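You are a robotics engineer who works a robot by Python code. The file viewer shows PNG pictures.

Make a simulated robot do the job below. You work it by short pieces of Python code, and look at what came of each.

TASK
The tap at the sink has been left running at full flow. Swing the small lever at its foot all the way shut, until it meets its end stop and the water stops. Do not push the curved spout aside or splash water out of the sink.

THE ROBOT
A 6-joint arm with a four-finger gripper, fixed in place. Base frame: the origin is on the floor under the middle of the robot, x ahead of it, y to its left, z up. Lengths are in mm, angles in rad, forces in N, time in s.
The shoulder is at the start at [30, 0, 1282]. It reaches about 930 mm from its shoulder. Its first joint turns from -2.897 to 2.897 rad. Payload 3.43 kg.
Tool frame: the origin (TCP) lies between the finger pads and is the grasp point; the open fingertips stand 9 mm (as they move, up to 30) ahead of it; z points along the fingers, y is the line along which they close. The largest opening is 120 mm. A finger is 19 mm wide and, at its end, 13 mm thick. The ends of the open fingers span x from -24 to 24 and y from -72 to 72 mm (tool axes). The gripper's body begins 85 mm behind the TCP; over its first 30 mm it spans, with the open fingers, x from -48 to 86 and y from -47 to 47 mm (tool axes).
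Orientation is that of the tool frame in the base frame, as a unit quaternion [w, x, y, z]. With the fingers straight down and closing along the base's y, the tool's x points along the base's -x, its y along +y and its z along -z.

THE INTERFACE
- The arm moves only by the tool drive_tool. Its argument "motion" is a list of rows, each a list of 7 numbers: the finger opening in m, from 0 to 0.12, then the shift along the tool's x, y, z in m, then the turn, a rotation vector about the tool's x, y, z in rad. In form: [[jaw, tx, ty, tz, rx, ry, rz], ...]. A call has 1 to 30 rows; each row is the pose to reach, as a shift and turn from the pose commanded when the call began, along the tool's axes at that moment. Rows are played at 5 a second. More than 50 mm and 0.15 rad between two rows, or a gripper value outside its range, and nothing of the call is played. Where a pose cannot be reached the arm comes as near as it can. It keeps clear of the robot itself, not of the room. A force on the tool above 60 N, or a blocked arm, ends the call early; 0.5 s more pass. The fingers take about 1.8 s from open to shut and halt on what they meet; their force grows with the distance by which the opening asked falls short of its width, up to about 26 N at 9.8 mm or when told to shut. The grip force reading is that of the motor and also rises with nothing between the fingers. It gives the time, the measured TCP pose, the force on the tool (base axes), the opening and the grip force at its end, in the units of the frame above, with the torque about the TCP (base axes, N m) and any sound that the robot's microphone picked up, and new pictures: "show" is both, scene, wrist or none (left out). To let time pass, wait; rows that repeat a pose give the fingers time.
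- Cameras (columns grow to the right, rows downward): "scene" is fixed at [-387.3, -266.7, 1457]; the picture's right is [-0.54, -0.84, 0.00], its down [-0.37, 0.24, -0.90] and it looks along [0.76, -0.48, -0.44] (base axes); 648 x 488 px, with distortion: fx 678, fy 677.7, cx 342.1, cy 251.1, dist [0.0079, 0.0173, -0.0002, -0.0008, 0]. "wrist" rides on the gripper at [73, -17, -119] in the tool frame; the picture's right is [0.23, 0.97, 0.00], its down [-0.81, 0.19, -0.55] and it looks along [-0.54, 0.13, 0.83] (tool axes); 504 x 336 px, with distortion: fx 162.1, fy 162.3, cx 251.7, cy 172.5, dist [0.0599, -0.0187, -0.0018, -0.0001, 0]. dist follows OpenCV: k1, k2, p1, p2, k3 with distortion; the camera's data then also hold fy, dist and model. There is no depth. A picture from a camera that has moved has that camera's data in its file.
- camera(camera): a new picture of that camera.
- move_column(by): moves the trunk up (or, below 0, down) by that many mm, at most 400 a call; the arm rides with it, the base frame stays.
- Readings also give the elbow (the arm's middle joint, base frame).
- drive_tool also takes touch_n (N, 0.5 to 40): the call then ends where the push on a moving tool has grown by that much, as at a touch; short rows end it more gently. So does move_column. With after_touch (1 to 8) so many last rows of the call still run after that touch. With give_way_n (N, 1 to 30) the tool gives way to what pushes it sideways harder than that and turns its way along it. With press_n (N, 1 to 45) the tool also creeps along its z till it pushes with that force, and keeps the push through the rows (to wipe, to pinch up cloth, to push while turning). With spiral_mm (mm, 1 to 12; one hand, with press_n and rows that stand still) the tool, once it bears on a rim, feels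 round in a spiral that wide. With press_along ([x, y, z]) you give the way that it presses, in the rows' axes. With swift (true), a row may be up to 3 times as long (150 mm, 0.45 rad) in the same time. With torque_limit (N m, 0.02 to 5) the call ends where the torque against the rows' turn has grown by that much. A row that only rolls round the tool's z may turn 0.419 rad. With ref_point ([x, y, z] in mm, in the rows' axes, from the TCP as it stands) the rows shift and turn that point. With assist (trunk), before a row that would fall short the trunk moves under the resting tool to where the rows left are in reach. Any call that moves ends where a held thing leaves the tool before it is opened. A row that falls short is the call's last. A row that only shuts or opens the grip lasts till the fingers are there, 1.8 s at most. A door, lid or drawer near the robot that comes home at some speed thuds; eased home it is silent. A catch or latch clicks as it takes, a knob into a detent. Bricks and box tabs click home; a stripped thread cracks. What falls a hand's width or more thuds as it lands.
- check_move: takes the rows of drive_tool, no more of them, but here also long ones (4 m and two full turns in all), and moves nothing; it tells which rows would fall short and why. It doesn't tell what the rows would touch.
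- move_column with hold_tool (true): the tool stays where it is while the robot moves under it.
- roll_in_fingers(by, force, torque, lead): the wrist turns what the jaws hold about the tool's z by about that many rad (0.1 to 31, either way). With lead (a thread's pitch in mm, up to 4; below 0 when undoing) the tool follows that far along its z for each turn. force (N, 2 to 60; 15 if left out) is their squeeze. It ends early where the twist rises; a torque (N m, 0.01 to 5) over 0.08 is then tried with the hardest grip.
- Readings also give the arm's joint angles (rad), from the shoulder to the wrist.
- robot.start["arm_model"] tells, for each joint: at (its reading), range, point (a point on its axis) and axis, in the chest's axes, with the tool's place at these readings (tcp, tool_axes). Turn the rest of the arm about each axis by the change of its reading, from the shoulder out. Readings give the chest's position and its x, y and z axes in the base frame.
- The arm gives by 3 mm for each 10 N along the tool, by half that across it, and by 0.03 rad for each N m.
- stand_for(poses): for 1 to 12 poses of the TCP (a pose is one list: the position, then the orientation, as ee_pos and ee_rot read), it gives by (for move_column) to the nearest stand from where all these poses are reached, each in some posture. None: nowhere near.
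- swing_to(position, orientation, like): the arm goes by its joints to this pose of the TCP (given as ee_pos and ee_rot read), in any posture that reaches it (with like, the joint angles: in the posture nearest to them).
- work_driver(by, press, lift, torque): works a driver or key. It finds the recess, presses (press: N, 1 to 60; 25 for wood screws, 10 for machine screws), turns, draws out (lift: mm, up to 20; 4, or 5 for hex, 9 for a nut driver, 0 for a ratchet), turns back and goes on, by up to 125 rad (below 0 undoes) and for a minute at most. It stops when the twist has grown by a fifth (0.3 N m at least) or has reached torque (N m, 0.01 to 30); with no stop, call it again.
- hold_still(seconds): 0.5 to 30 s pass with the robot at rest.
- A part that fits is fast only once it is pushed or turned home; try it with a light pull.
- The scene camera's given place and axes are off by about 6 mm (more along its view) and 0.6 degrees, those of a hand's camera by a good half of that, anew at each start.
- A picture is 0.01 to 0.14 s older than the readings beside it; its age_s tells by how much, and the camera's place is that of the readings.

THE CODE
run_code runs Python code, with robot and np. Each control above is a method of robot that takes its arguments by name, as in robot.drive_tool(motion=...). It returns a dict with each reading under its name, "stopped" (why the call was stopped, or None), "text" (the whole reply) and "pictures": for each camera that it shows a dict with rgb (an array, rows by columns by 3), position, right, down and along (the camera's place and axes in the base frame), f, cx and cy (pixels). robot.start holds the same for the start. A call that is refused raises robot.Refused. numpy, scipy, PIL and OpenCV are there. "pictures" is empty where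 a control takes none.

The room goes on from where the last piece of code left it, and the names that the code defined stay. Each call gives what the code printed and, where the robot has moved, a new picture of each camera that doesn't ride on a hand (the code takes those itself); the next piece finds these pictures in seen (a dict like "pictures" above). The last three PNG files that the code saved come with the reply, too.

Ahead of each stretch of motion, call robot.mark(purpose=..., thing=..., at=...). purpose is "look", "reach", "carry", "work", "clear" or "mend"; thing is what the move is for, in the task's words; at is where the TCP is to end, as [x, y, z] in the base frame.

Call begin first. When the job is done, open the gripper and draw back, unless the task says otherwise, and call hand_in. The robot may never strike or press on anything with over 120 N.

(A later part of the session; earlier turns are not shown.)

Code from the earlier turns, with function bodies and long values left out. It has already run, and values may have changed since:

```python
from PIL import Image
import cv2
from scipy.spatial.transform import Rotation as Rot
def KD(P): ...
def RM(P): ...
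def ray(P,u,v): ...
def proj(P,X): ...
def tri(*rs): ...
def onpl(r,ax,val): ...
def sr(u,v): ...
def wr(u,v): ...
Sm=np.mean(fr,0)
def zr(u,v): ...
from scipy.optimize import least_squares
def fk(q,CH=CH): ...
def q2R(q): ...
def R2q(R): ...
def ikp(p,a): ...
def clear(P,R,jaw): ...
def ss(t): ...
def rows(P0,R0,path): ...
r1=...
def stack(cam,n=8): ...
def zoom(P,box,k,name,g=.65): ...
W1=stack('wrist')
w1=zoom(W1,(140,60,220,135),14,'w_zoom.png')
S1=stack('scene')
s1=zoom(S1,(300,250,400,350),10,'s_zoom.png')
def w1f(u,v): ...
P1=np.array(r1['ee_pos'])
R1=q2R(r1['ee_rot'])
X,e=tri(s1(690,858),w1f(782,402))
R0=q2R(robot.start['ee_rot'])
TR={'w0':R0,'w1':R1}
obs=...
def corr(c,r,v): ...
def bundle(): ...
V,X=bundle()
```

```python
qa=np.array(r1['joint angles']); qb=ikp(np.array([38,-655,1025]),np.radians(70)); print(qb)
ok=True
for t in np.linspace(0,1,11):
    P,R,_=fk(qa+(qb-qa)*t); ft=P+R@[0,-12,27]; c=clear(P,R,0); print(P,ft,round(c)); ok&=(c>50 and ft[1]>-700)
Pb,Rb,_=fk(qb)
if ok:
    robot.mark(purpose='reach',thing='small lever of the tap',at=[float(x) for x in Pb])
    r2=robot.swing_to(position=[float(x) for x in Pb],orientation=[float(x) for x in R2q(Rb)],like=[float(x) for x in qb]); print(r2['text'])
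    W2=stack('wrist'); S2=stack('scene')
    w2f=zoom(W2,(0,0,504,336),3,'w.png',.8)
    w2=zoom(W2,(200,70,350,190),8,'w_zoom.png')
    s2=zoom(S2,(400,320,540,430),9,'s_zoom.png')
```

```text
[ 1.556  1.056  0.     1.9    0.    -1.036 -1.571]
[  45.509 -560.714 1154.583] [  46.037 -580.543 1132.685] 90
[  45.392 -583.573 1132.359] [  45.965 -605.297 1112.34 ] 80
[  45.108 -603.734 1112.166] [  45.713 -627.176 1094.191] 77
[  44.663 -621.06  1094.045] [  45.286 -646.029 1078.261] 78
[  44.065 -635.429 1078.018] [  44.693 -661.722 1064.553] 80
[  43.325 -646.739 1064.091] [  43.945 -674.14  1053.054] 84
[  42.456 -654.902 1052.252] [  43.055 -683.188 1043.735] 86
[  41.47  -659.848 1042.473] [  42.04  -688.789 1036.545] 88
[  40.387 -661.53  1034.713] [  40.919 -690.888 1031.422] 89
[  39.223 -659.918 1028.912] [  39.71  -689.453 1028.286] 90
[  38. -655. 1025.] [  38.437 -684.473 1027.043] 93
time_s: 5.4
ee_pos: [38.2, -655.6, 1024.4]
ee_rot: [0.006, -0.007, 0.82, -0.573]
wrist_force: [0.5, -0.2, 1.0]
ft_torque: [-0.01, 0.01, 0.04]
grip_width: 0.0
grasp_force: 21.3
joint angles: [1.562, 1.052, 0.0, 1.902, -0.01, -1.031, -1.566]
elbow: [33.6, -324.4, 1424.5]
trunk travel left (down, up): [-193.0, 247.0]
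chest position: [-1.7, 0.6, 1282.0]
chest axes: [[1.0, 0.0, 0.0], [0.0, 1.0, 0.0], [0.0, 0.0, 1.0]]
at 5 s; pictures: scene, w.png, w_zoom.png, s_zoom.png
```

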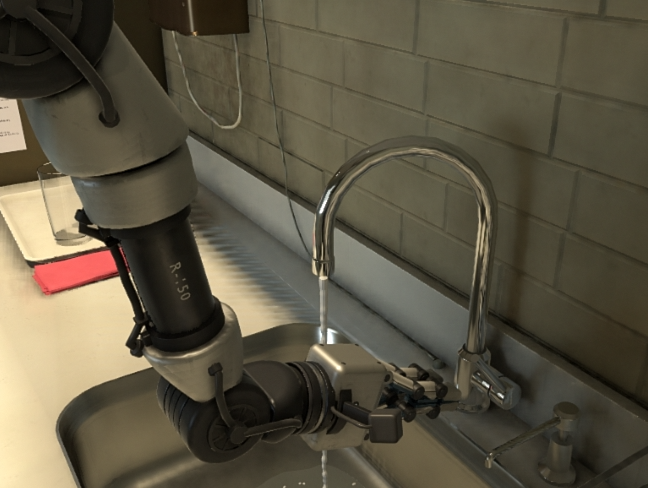

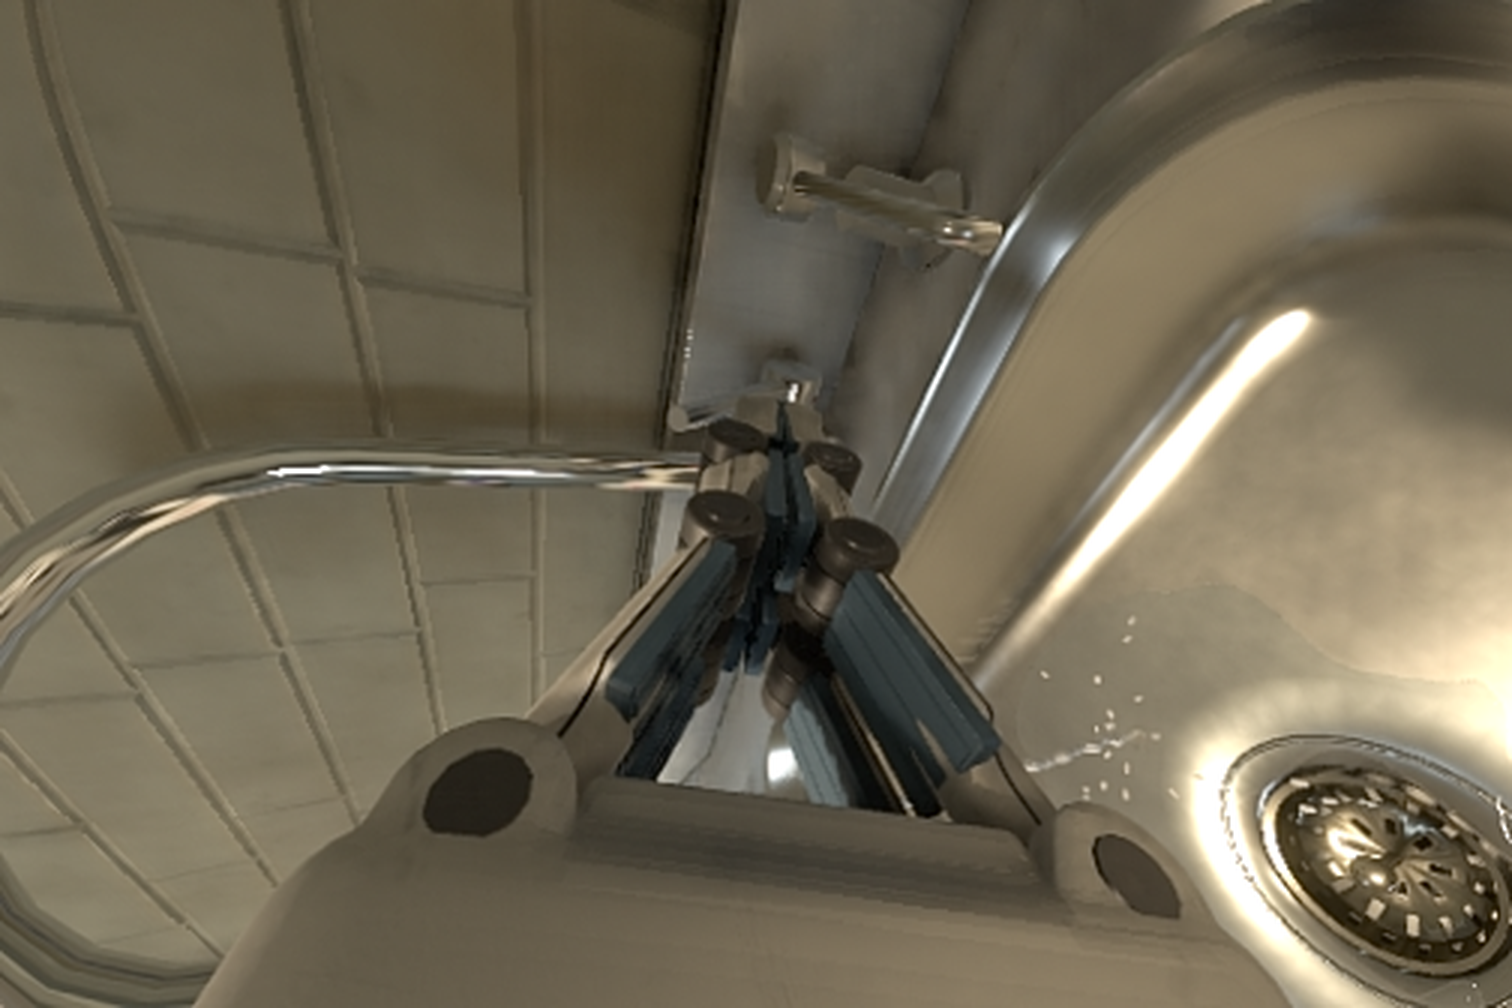

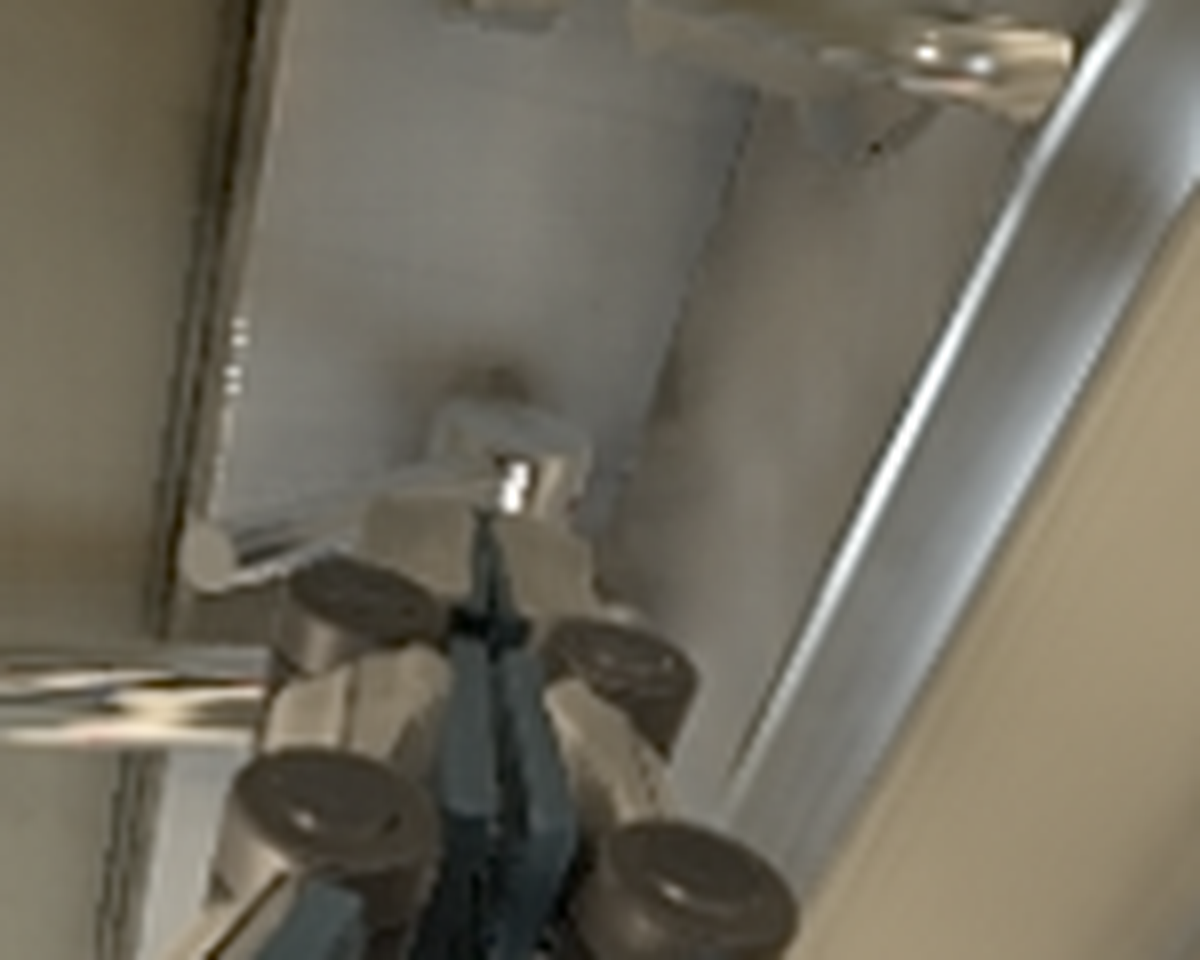

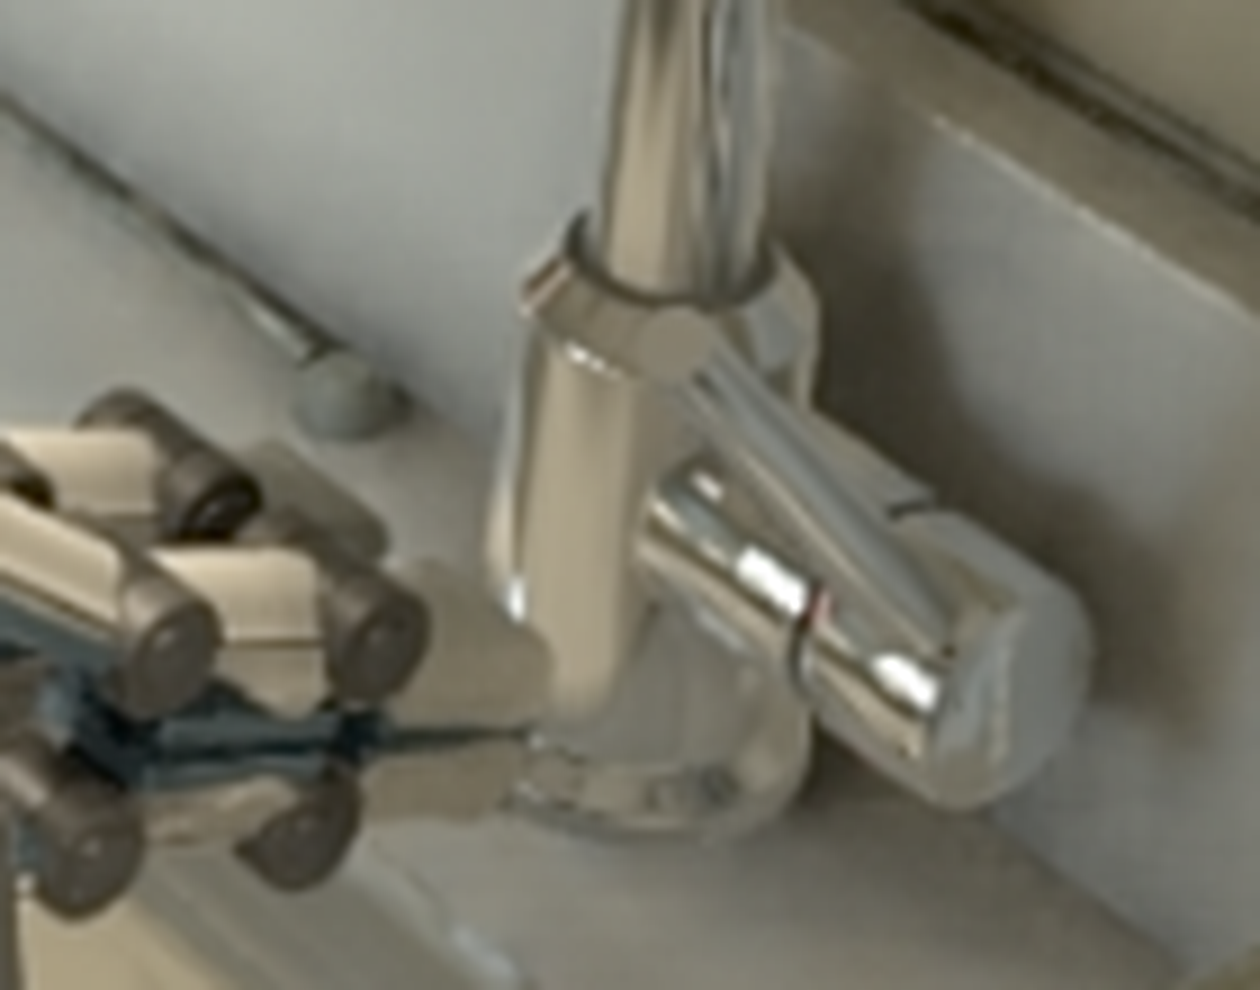

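```python
P2=np.array(r2['ee_pos']);R2=q2R(r2['ee_rot']);TR['w2']=R2
obs['tip']=[('s',s2(677,343)),('w1',w1(502,462)),('w2',w2(208,558))]
obs['hubend'].append(('w2',w2(512,440)))
obs['root']=[('s',s2(925,620)),('w1',w1(490,325)),('w2',w2(475,480))]
obs['ftip2']=[('s',s2(535,735)),('w2',w2(485,512))]
obs['soap'].append(('w2',w2f(768,172)))
obs['drain'].append(('w2',w2f(1385,855)))
obs['nozzle'].append(('w2',w2f(975,235)))
V,X=bundle(); print(R1.T@(X['ftip']-P1),R2.T@(X['ftip2']-P2))
print(tri(w1(502,462),w2(208,558)))
d=X['tip']-X['hubend']; print(d,np.hypot(d[1],d[2]),np.degrees(np.arctan2(d[1],d[2])))
for uv,xx in (((552,660),24),((552,700),24),((535,735),24),((440,630),24),((375,645),27),((388,535),-5),((270,440),-24),((440,562),5)):
    o,dd=corr('s',s2(*uv),V); print(uv,onpl((R2.T@(o-P2),R2.T@dd),0,xx))
# wall and upstand
for uv in ((900,200),(850,350)): print('upstand foot',onpl(corr('w2',w2f(*uv),V),2,898))
print('upstand top',onpl(corr('s',s2(1000,160),V),1,-828),onpl(corr('w2',w2f(715,150),V),1,-828))
```

```text
10.056200255083548 [-0.012  0.008 -0.008 -2.619  1.284  2.939 -0.004 -0.002 -0.004 -2.106
 -2.052  5.164]
tip [  47.365 -731.499 1030.218]
hubend [  47.19  -802.254  946.437]
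seam [  64.836 -794.859  952.855]
base [ 114.503 -801.13   899.524]
bodytop [ 114.903 -800.547  978.37 ]
nozzle [ -36.701 -680.003  972.55 ]
soap [ -37.315 -791.265  991.381]
ftip [  25.553 -569.014 1126.645]
drain [ 146.04  -533.23   728.735]
plug [ 192.854 -815.855  901.783]
outlet [ 193.218 -623.039 1092.852]
c1 [ 723.814 -396.025  882.802]
c2 [ 736.488 -572.715  883.547]
c3 [ 830.342 -567.713  885.135]
root [  52.349 -788.915  960.531]
ftip2 [  14.6   -680.247 1014.603]
[23.189  0.31  28.893] [24.065  0.835 26.087]
(array([  47.139, -733.888, 1029.179]), [1.0, 1.0])
[ 0.175 70.755 83.78 ] 109.66075440980232 40.18227516566901
(552, 660) [24.    -7.873 25.117]
(552, 700) [24.    -2.462 27.901]
(535, 735) [24.     2.136 27.302]
(440, 630) [ 24.    -12.767   3.58 ]
(375, 645) [ 27.    -13.286 -10.363]
(388, 535) [-5.    -7.294 26.259]
(270, 440) [-24.     -9.364  23.046]
(440, 562) [ 5.    -9.585 24.231]
upstand foot [ -43.167 -829.456  898.   ]
upstand foot [  36.551 -826.832  898.   ]
upstand top [  83.41 -828.   1002.87] [ -39.713 -828.    1003.923]
at 5 s; pictures: none, as the robot has not moved
```

```python
HUB=np.array([-801.5,946.5])
def tcp_at(th,r=85):
    t=np.radians(th); c=HUB+r*np.array([np.sin(t),np.cos(t)])+11.5*np.array([np.cos(t),-np.sin(t)])
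    return np.array([49.,*c])-R2@np.array([-14.5,-5.5,21.5])
A=tcp_at(45); ctl=np.array([A[0],A[1]+16,A[2]-3])
path=[((1-u)**2*P2+2*u*(1-u)*ctl+u*u*A,R2,0) for u in (.12,.35,.6,.82,1)]
robot.mark(purpose='reach',thing='small lever of the tap',at=[float(x) for x in A])
r3=robot.drive_tool(motion=rows(P2,R2,path)); print(r3['text'])
if not r3['stopped'] and np.linalg.norm(r3['wrist_force'])<4:
    ths=list(np.arange(42.5,4.9,-2.5))+list(np.arange(4,-7.1,-1))
    path=[(tcp_at(t),R2,0) for t in ths]
    robot.mark(purpose='work',thing='small lever of the tap',at=[float(x) for x in tcp_at(0)])
    r4=robot.drive_tool(motion=rows(A,R2,path),touch_n=12); print(r4['text'],tcp_at(0))
W3=stack('wrist',3); S3=stack('scene',3)
w3f=zoom(W3,(0,0,504,336),3,'w.png',.8)
s3=zoom(S3,(430,290,570,430),8,'s_zoom.png')
```

```text
time_s: 6.7
ee_pos: [33.5, -709.8, 1001.7]
ee_rot: [0.007, -0.006, 0.82, -0.572]
wrist_force: [-0.1, 0.6, -0.2]
ft_torque: [-0.01, -0.02, -0.02]
grip_width: 0.0
grasp_force: 21.6
joint angles: [1.573, 1.168, 0.0, 1.656, -0.026, -0.899, -1.559]
elbow: [27.2, -338.4, 1385.7]
joints allow a turn about the tool's z of: [4.538, -1.396]
trunk travel left (down, up): [-193.0, 247.0]
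chest position: [-1.7, 0.5, 1282.0]
chest axes: [[1.0, 0.0, 0.0], [0.0, 1.0, 0.0001], [0.0, -0.0001, 1.0]]
time_s: 12.8
ee_pos: [32.5, -767.5, 1034.9]
ee_rot: [0.007, -0.007, 0.823, -0.568]
wrist_force: [-1.6, 4.3, 0.0]
ft_torque: [0.02, 0.07, 0.0]
grip_width: 0.0
grasp_force: 21.3
joint angles: [1.573, 1.171, 0.0, 1.443, -0.031, -0.681, -1.553]
elbow: [29.2, -338.0, 1388.2]
joints allow a turn about the tool's z of: [4.538, -1.396]
trunk travel left (down, up): [-193.0, 247.0]
chest position: [-1.8, 1.0, 1282.0]
chest axes: [[1.0, 0.0, 0.0001], [0.0, 1.0, -0.0003], [-0.0001, 0.0003, 1.0]]
stopped in row 28: the force on the tool changed by as much as was asked; the commanded pose now lies on the row's line, as far along as the tool got [  34.093 -768.189 1033.701]
at 13 s; pictures: scene, w.png, s_zoom.png
```

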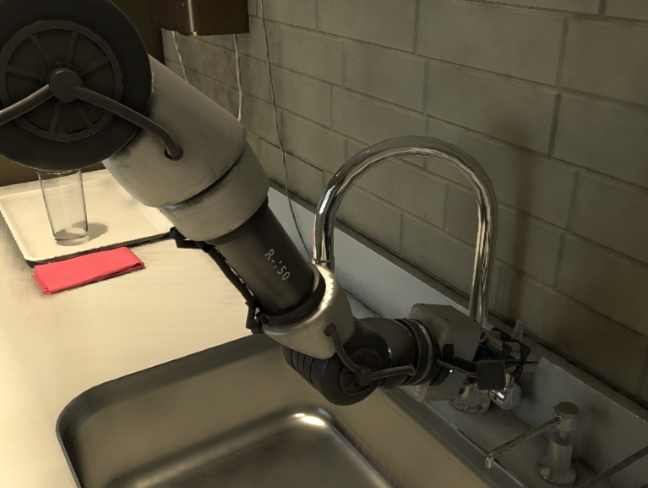

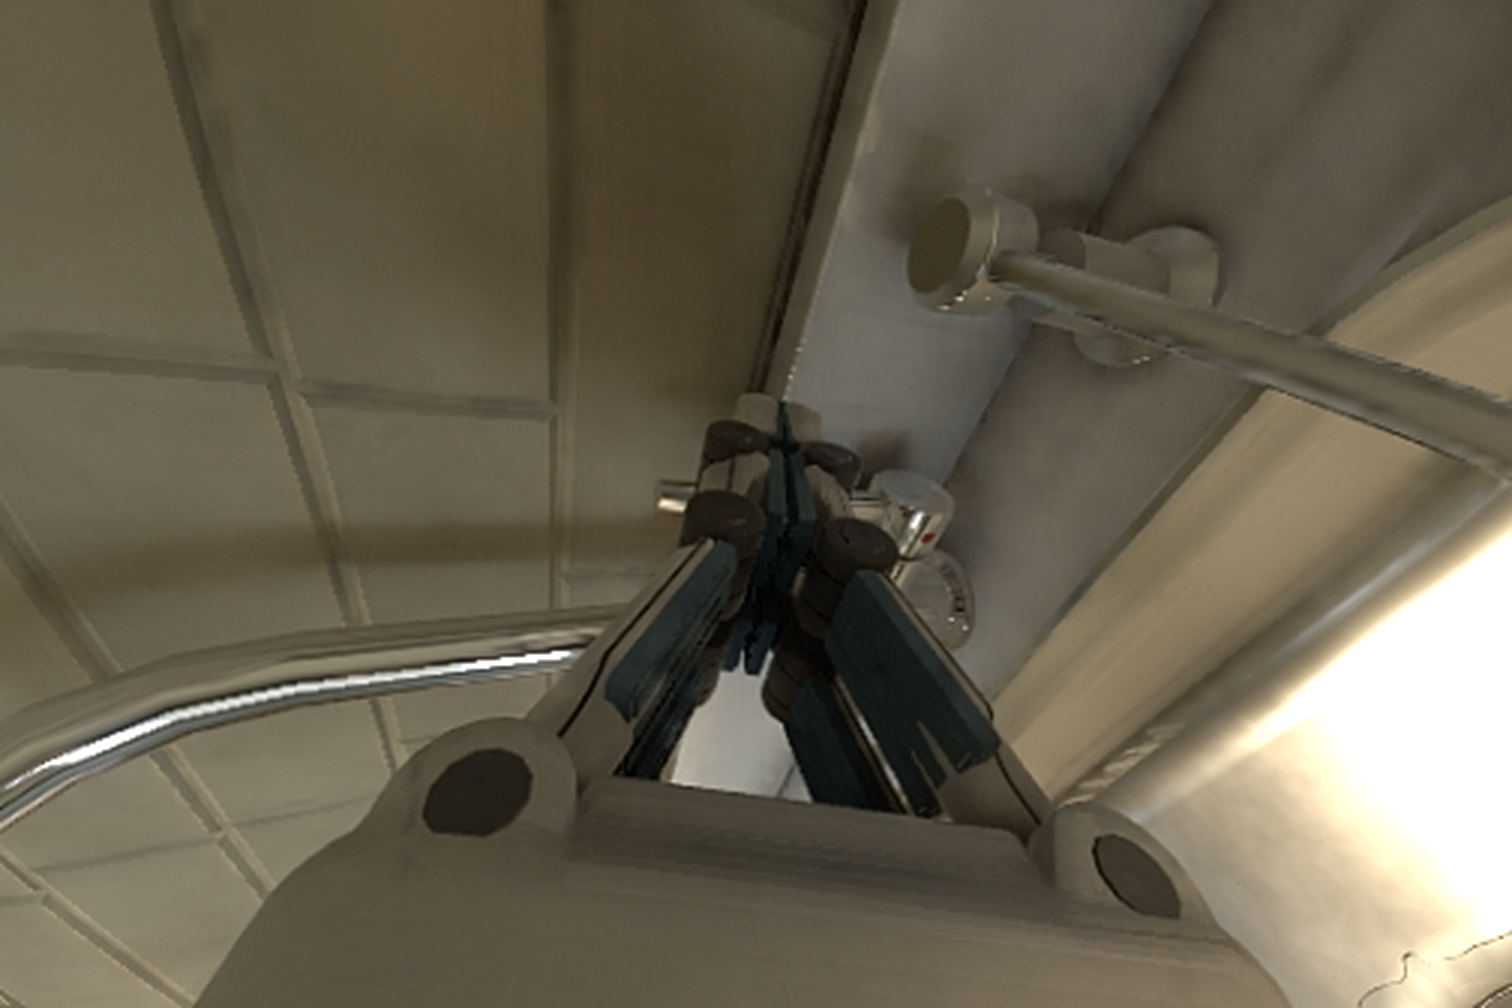

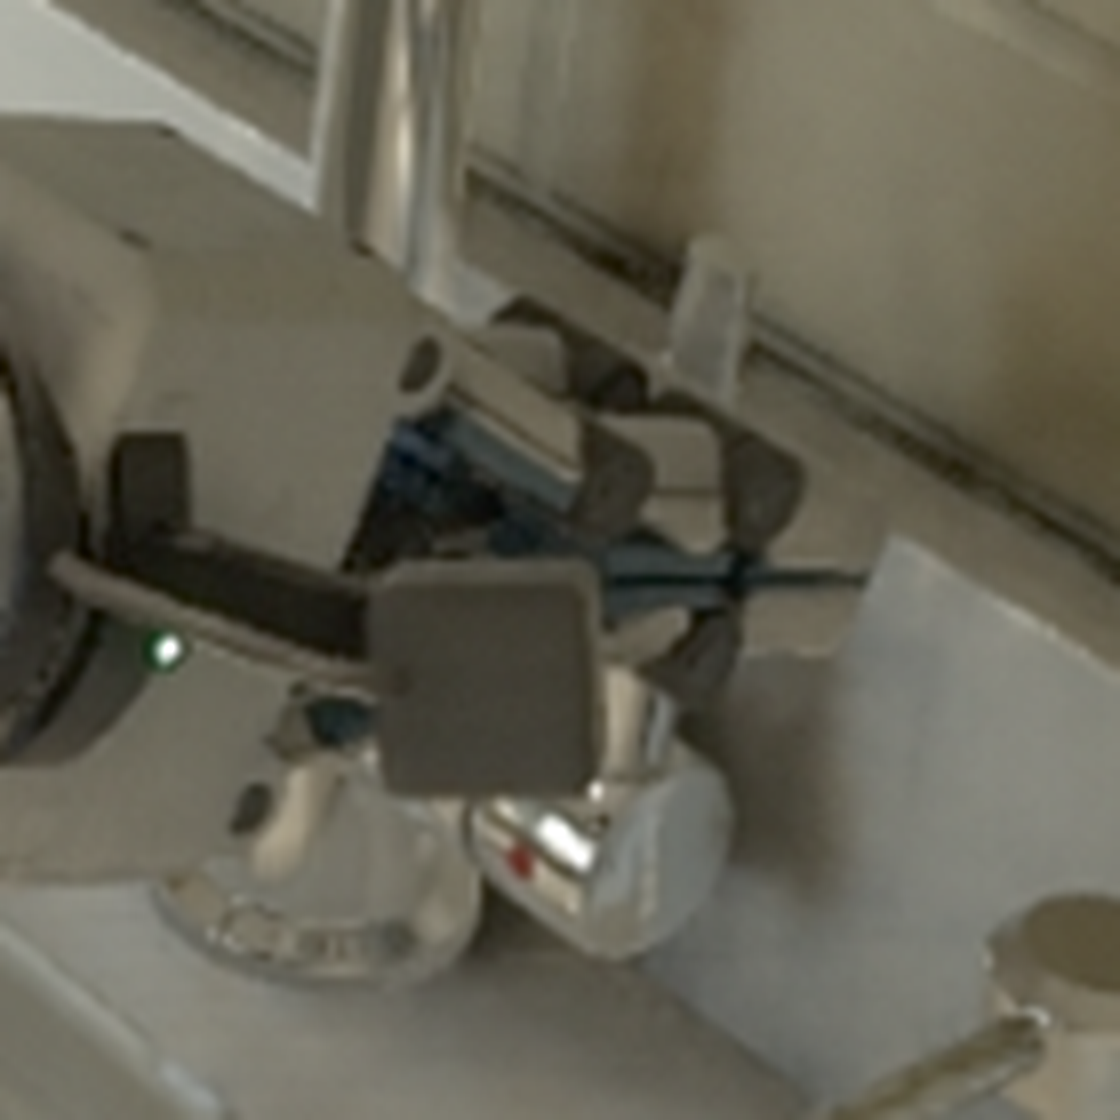

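```python
P4=np.array(r4['ee_pos']);R4=q2R(r4['ee_rot']);TR['w3']=R4
T,e=tri(corr('s',s3(715,255),V),corr('w3',w3f(660,497),V)); print(T,e,np.degrees(np.arctan2(T[1]-HUB[0],T[2]-HUB[1])))
N=12; m=[[0.12*float(np.clip((k-3)/8,0,1)),0,0,-0.185*float(ss(k/N)),0,0,0] for k in range(1,N+1)]
ck=robot.check_move(motion=m)['text']; print(ck)
if 'every row' in ck and abs(T[1]-HUB[0])<5:
    robot.mark(purpose='clear',thing='small lever of the tap',at=[float(x) for x in P4-185*R4[:,2]])
    r5=robot.drive_tool(motion=m); print(r5['text'])
    W4=stack('wrist',3); S4=stack('scene',3)
    w4f=zoom(W4,(0,0,504,336),3,'w.png',.8)
    s4=zoom(S4,(430,290,570,430),8,'s_zoom.png')
    Image.fromarray(np.hstack([Sm[120:488,280:620],S4['mean'][120:488,280:620]]).astype(np.uint8)).resize((1360,736),Image.BICUBIC).save('cmp.png')
```

```text
[  46.6   -794.376 1056.182] [0.1, 0.1] 3.7163561145220863
every row is in reach
at 13 s; pictures: scene
```

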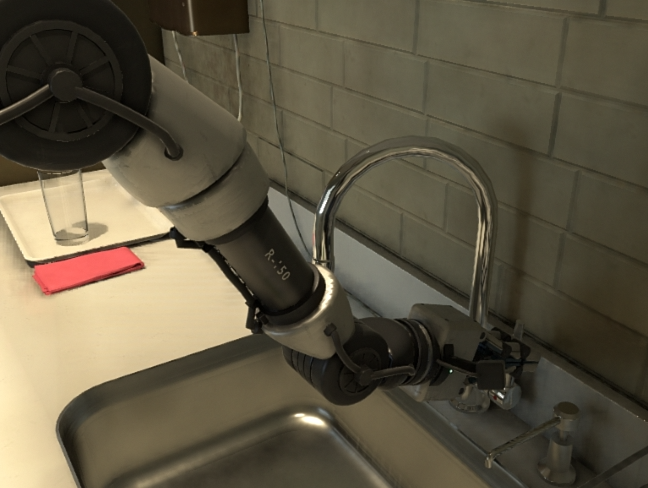

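```python
def cproj(P,c,Xs):
    Q=dict(P)
    if c=='s': dR=Rot.from_rotvec(V[0:3]); Q['position']=P['position']+V[3:6]
    else: dR=Rot.from_rotvec(TR[c]@V[6:9]); Q['position']=P['position']+TR[c]@V[9:12]
    for k in ('right','down','along'): Q[k]=dR.apply(P[k])
    return proj(Q,Xs)
W3=stack('wrist',10); S3=stack('scene',10)
def ov(P,c,box,k,name):
    f=zoom(P,box,k,name); im=np.array(Image.open(name)); raw=im.copy()
    for th,col in ((0,(0,255,0)),(4,(255,0,0))):
        t=np.radians(th); pts=[[53.3-6*r/109,HUB[0]+r*np.sin(t),HUB[1]+r*np.cos(t)] for r in (0,17,35,60,85,97,109)]
        for u,v in cproj(P,c,pts): cv2.circle(im,(int((u-box[0]+.5)*k),int((v-box[1]+.5)*k)),3,col,-1)
    for u,v in cproj(P,c,[P4+R4@[x,0,27] for x in (24,5,-5,-24)]): cv2.circle(im,(int((u-box[0]+.5)*k),int((v-box[1]+.5)*k)),3,(0,200,255),-1)
    Image.fromarray(np.hstack([raw,im]) if raw.shape[0]>raw.shape[1] else np.vstack([raw,im])).save(name); return f
s3=ov(S3,'s',(480,305,550,415),10,'s_zoom.png'); w3=ov(W3,'w3',(210,125,330,195),9,'w_zoom.png')
```

```text
at 13 s; pictures: s_zoom.png, w_zoom.png
```

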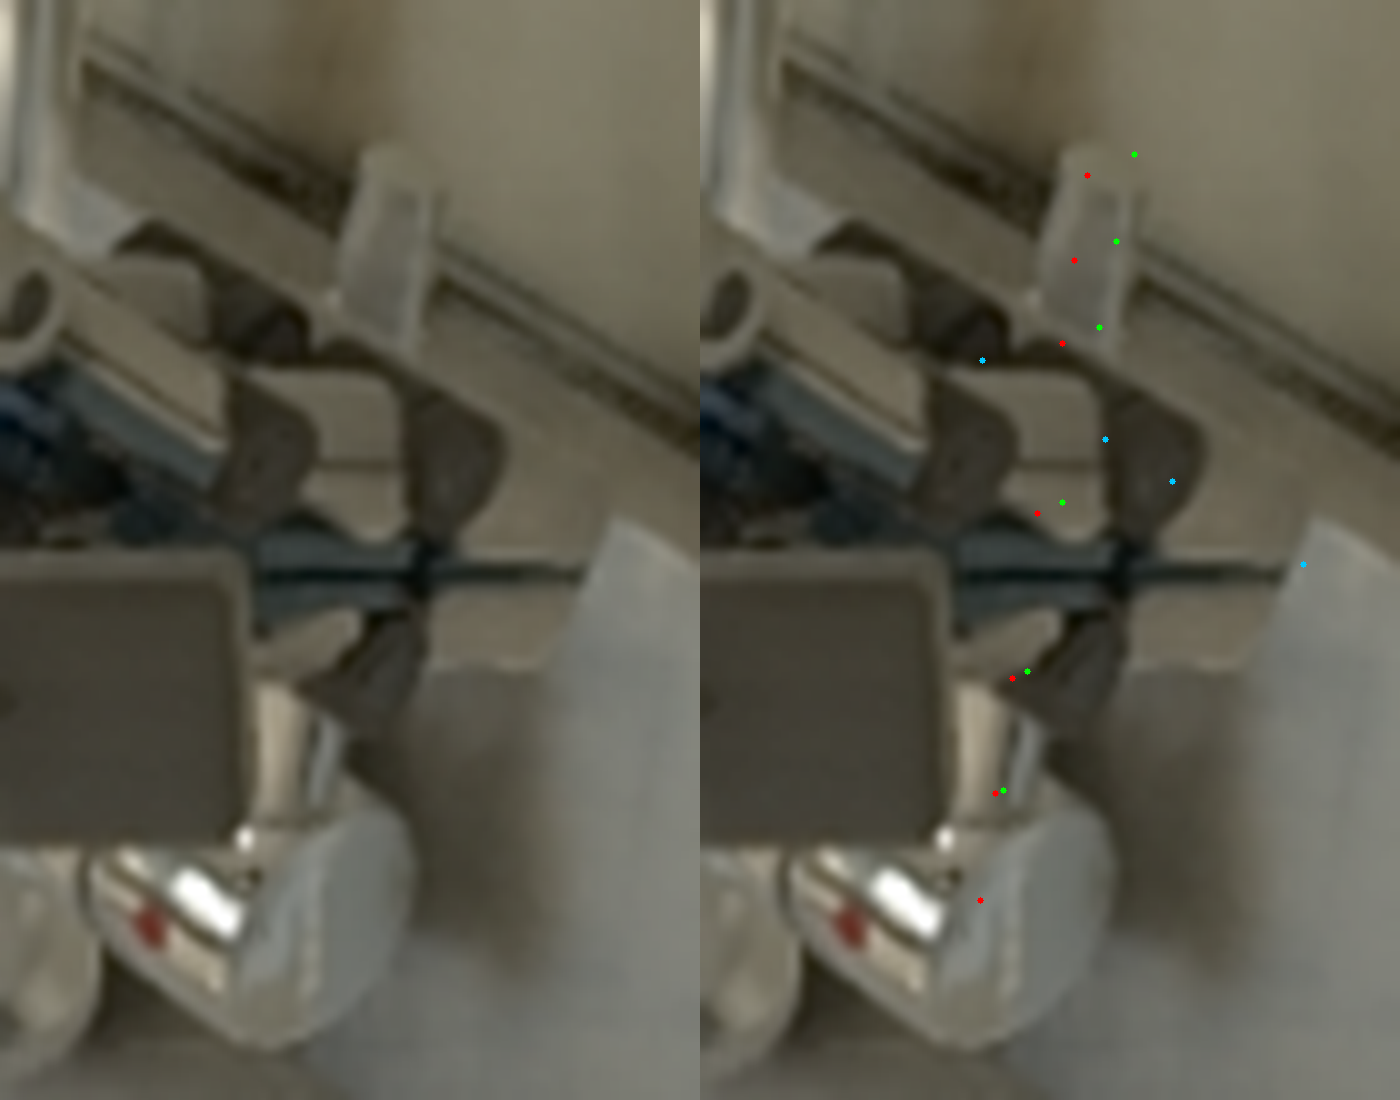

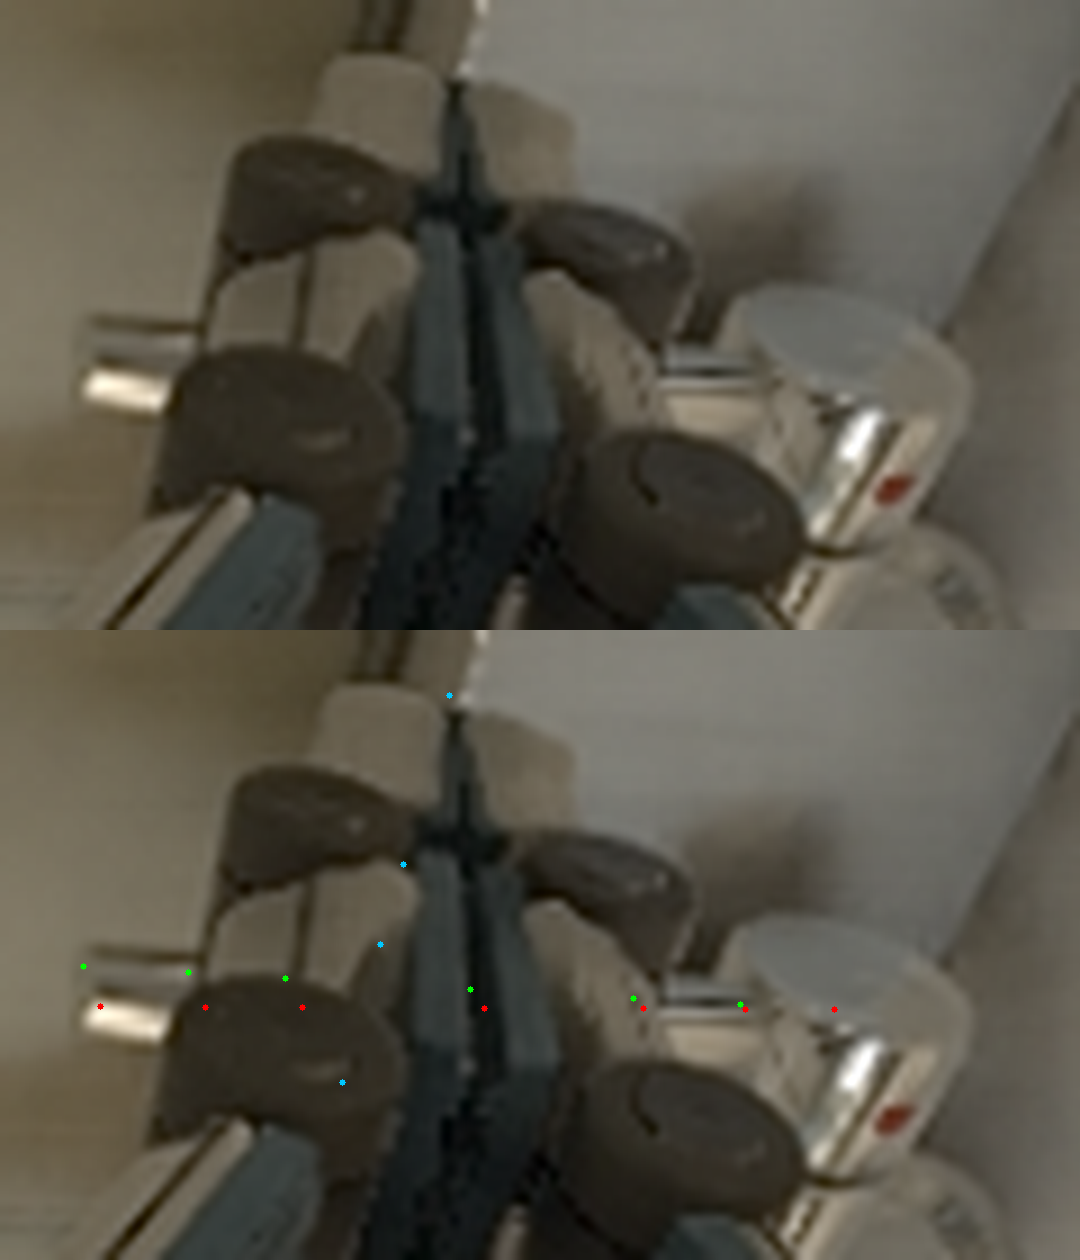

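```python
path=[(P4+np.array([0,-d,0]),R4,0) for d in (2,4,6,8,10)]
robot.mark(purpose='work',thing='small lever of the tap',at=[float(x) for x in P4+[0,-4,0]])
r5=robot.drive_tool(motion=rows(P4,R4,path),touch_n=16); print(r5['text'])
S5=stack('scene',10); W5=stack('wrist',4)
def en(P,b,k): return np.array(Image.fromarray(np.clip((P['mean']/255)**.65*300,0,255).astype(np.uint8)).crop(b).resize(((b[2]-b[0])*k,(b[3]-b[1])*k),Image.LANCZOS))
Image.fromarray(np.hstack([en(S3,(480,305,550,415),10),en(S5,(480,305,550,415),10)])).save('cmp.png')
Image.fromarray(np.hstack([en(S1,(280,390,370,488),7),en(S5,(280,390,370,488),7)])).save('cmp2.png')
```

```text
time_s: 14.5
ee_pos: [32.2, -768.0, 1034.8]
ee_rot: [0.009, -0.011, 0.822, -0.569]
wrist_force: [-0.6, 6.3, 3.1]
ft_torque: [-0.04, -0.01, 0.09]
grip_width: 0.0
grasp_force: 21.1
joint angles: [1.578, 1.175, 0.0, 1.436, -0.056, -0.681, -1.538]
elbow: [26.7, -342.1, 1383.9]
joints allow a turn about the tool's z of: [4.538, -1.396]
trunk travel left (down, up): [-193.0, 247.0]
chest position: [0.2, 1.5, 1281.2]
chest axes: [[1.0, 0.0, 0.0], [0.0, 1.0, -0.0011], [0.0, 0.0011, 1.0]]
stopped in row 5: the force on the tool changed by as much as was asked; the commanded pose now lies on the row's line, as far along as the tool got
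at 15 s; pictures: scene, cmp.png, cmp2.png
```

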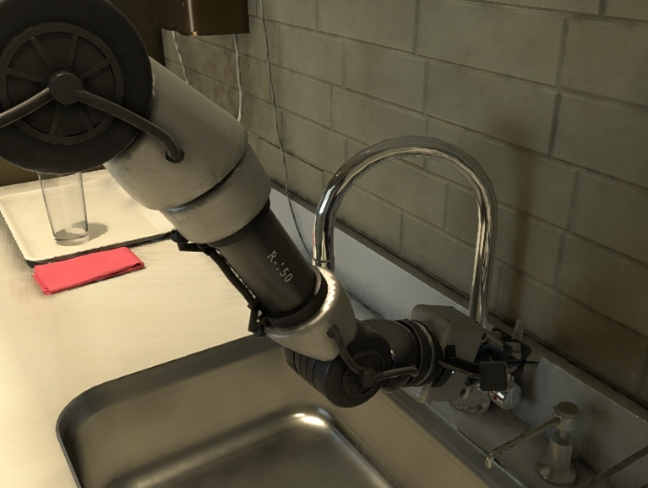

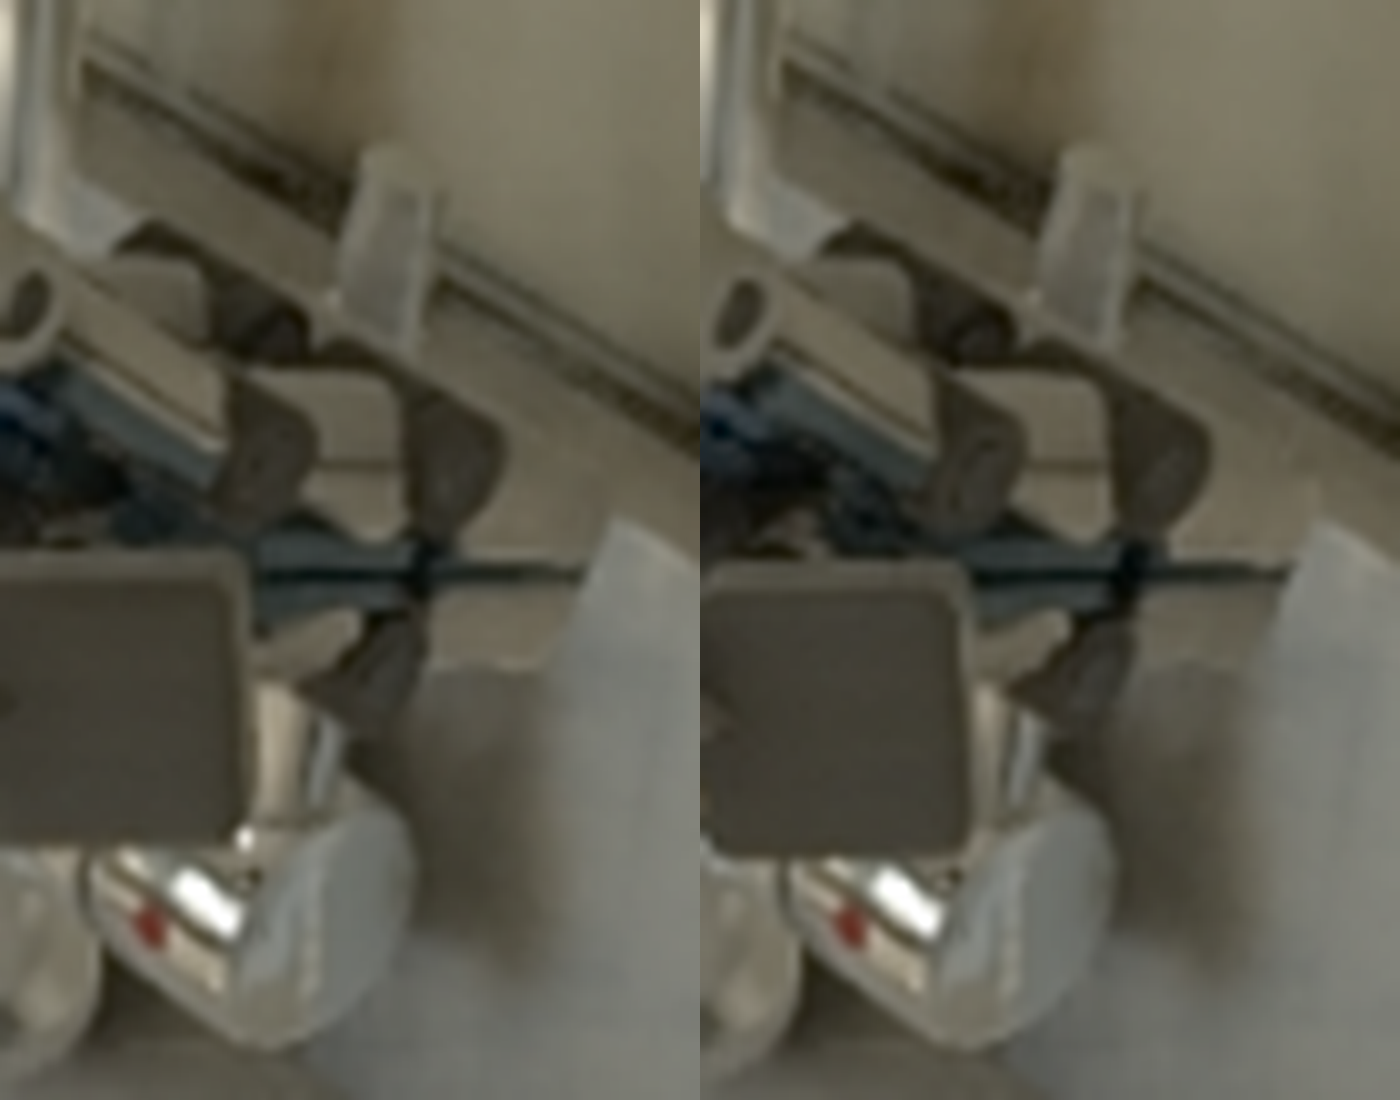

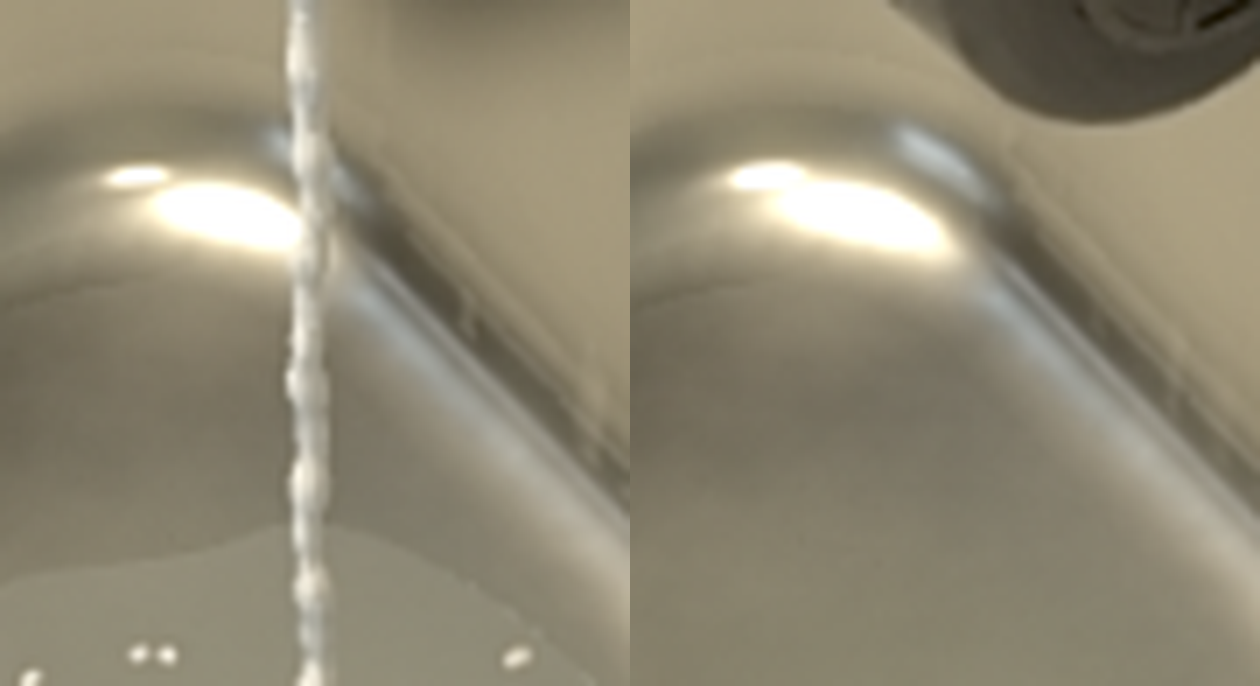

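```python
P5=np.array(r5['ee_pos']);R5=q2R(r5['ee_rot'])
robot.mark(purpose='clear',thing='small lever of the tap',at=[float(x) for x in P5-185*R5[:,2]])
r6=robot.drive_tool(motion=m); print(r6['text'])
W6=stack('wrist',3); S6=stack('scene',6)
zoom(W6,(0,0,504,336),3,'w.png',.8)
Image.fromarray(np.hstack([en(S5,(480,305,550,415),10),en(S6,(480,305,550,415),10)])).save('cmp2.png')
Image.fromarray(np.hstack([Sm[120:488,280:620],S6['mean'][120:488,280:620]]).astype(np.uint8)).resize((1360,736),Image.BICUBIC).save('cmp.png')
```

```text
time_s: 17.4
ee_pos: [28.6, -598.3, 1099.2]
ee_rot: [0.008, -0.009, 0.822, -0.569]
wrist_force: [0.2, -0.3, 0.5]
ft_torque: [0.0, -0.02, 0.0]
grip_width: 119.8
grasp_force: 0.1
joint angles: [1.59, 0.796, 0.0, 2.185, -0.049, -1.051, -1.56]
elbow: [25.0, -277.4, 1507.3]
joints allow a turn about the tool's z of: [4.538, -1.396]
trunk travel left (down, up): [-193.0, 247.0]
chest position: [-0.6, 0.1, 1281.4]
chest axes: [[1.0, 0.0, 0.0], [0.0, 1.0, 0.0], [0.0, 0.0, 1.0]]
at 17 s; pictures: scene, w.png, cmp2.png, cmp.png
```

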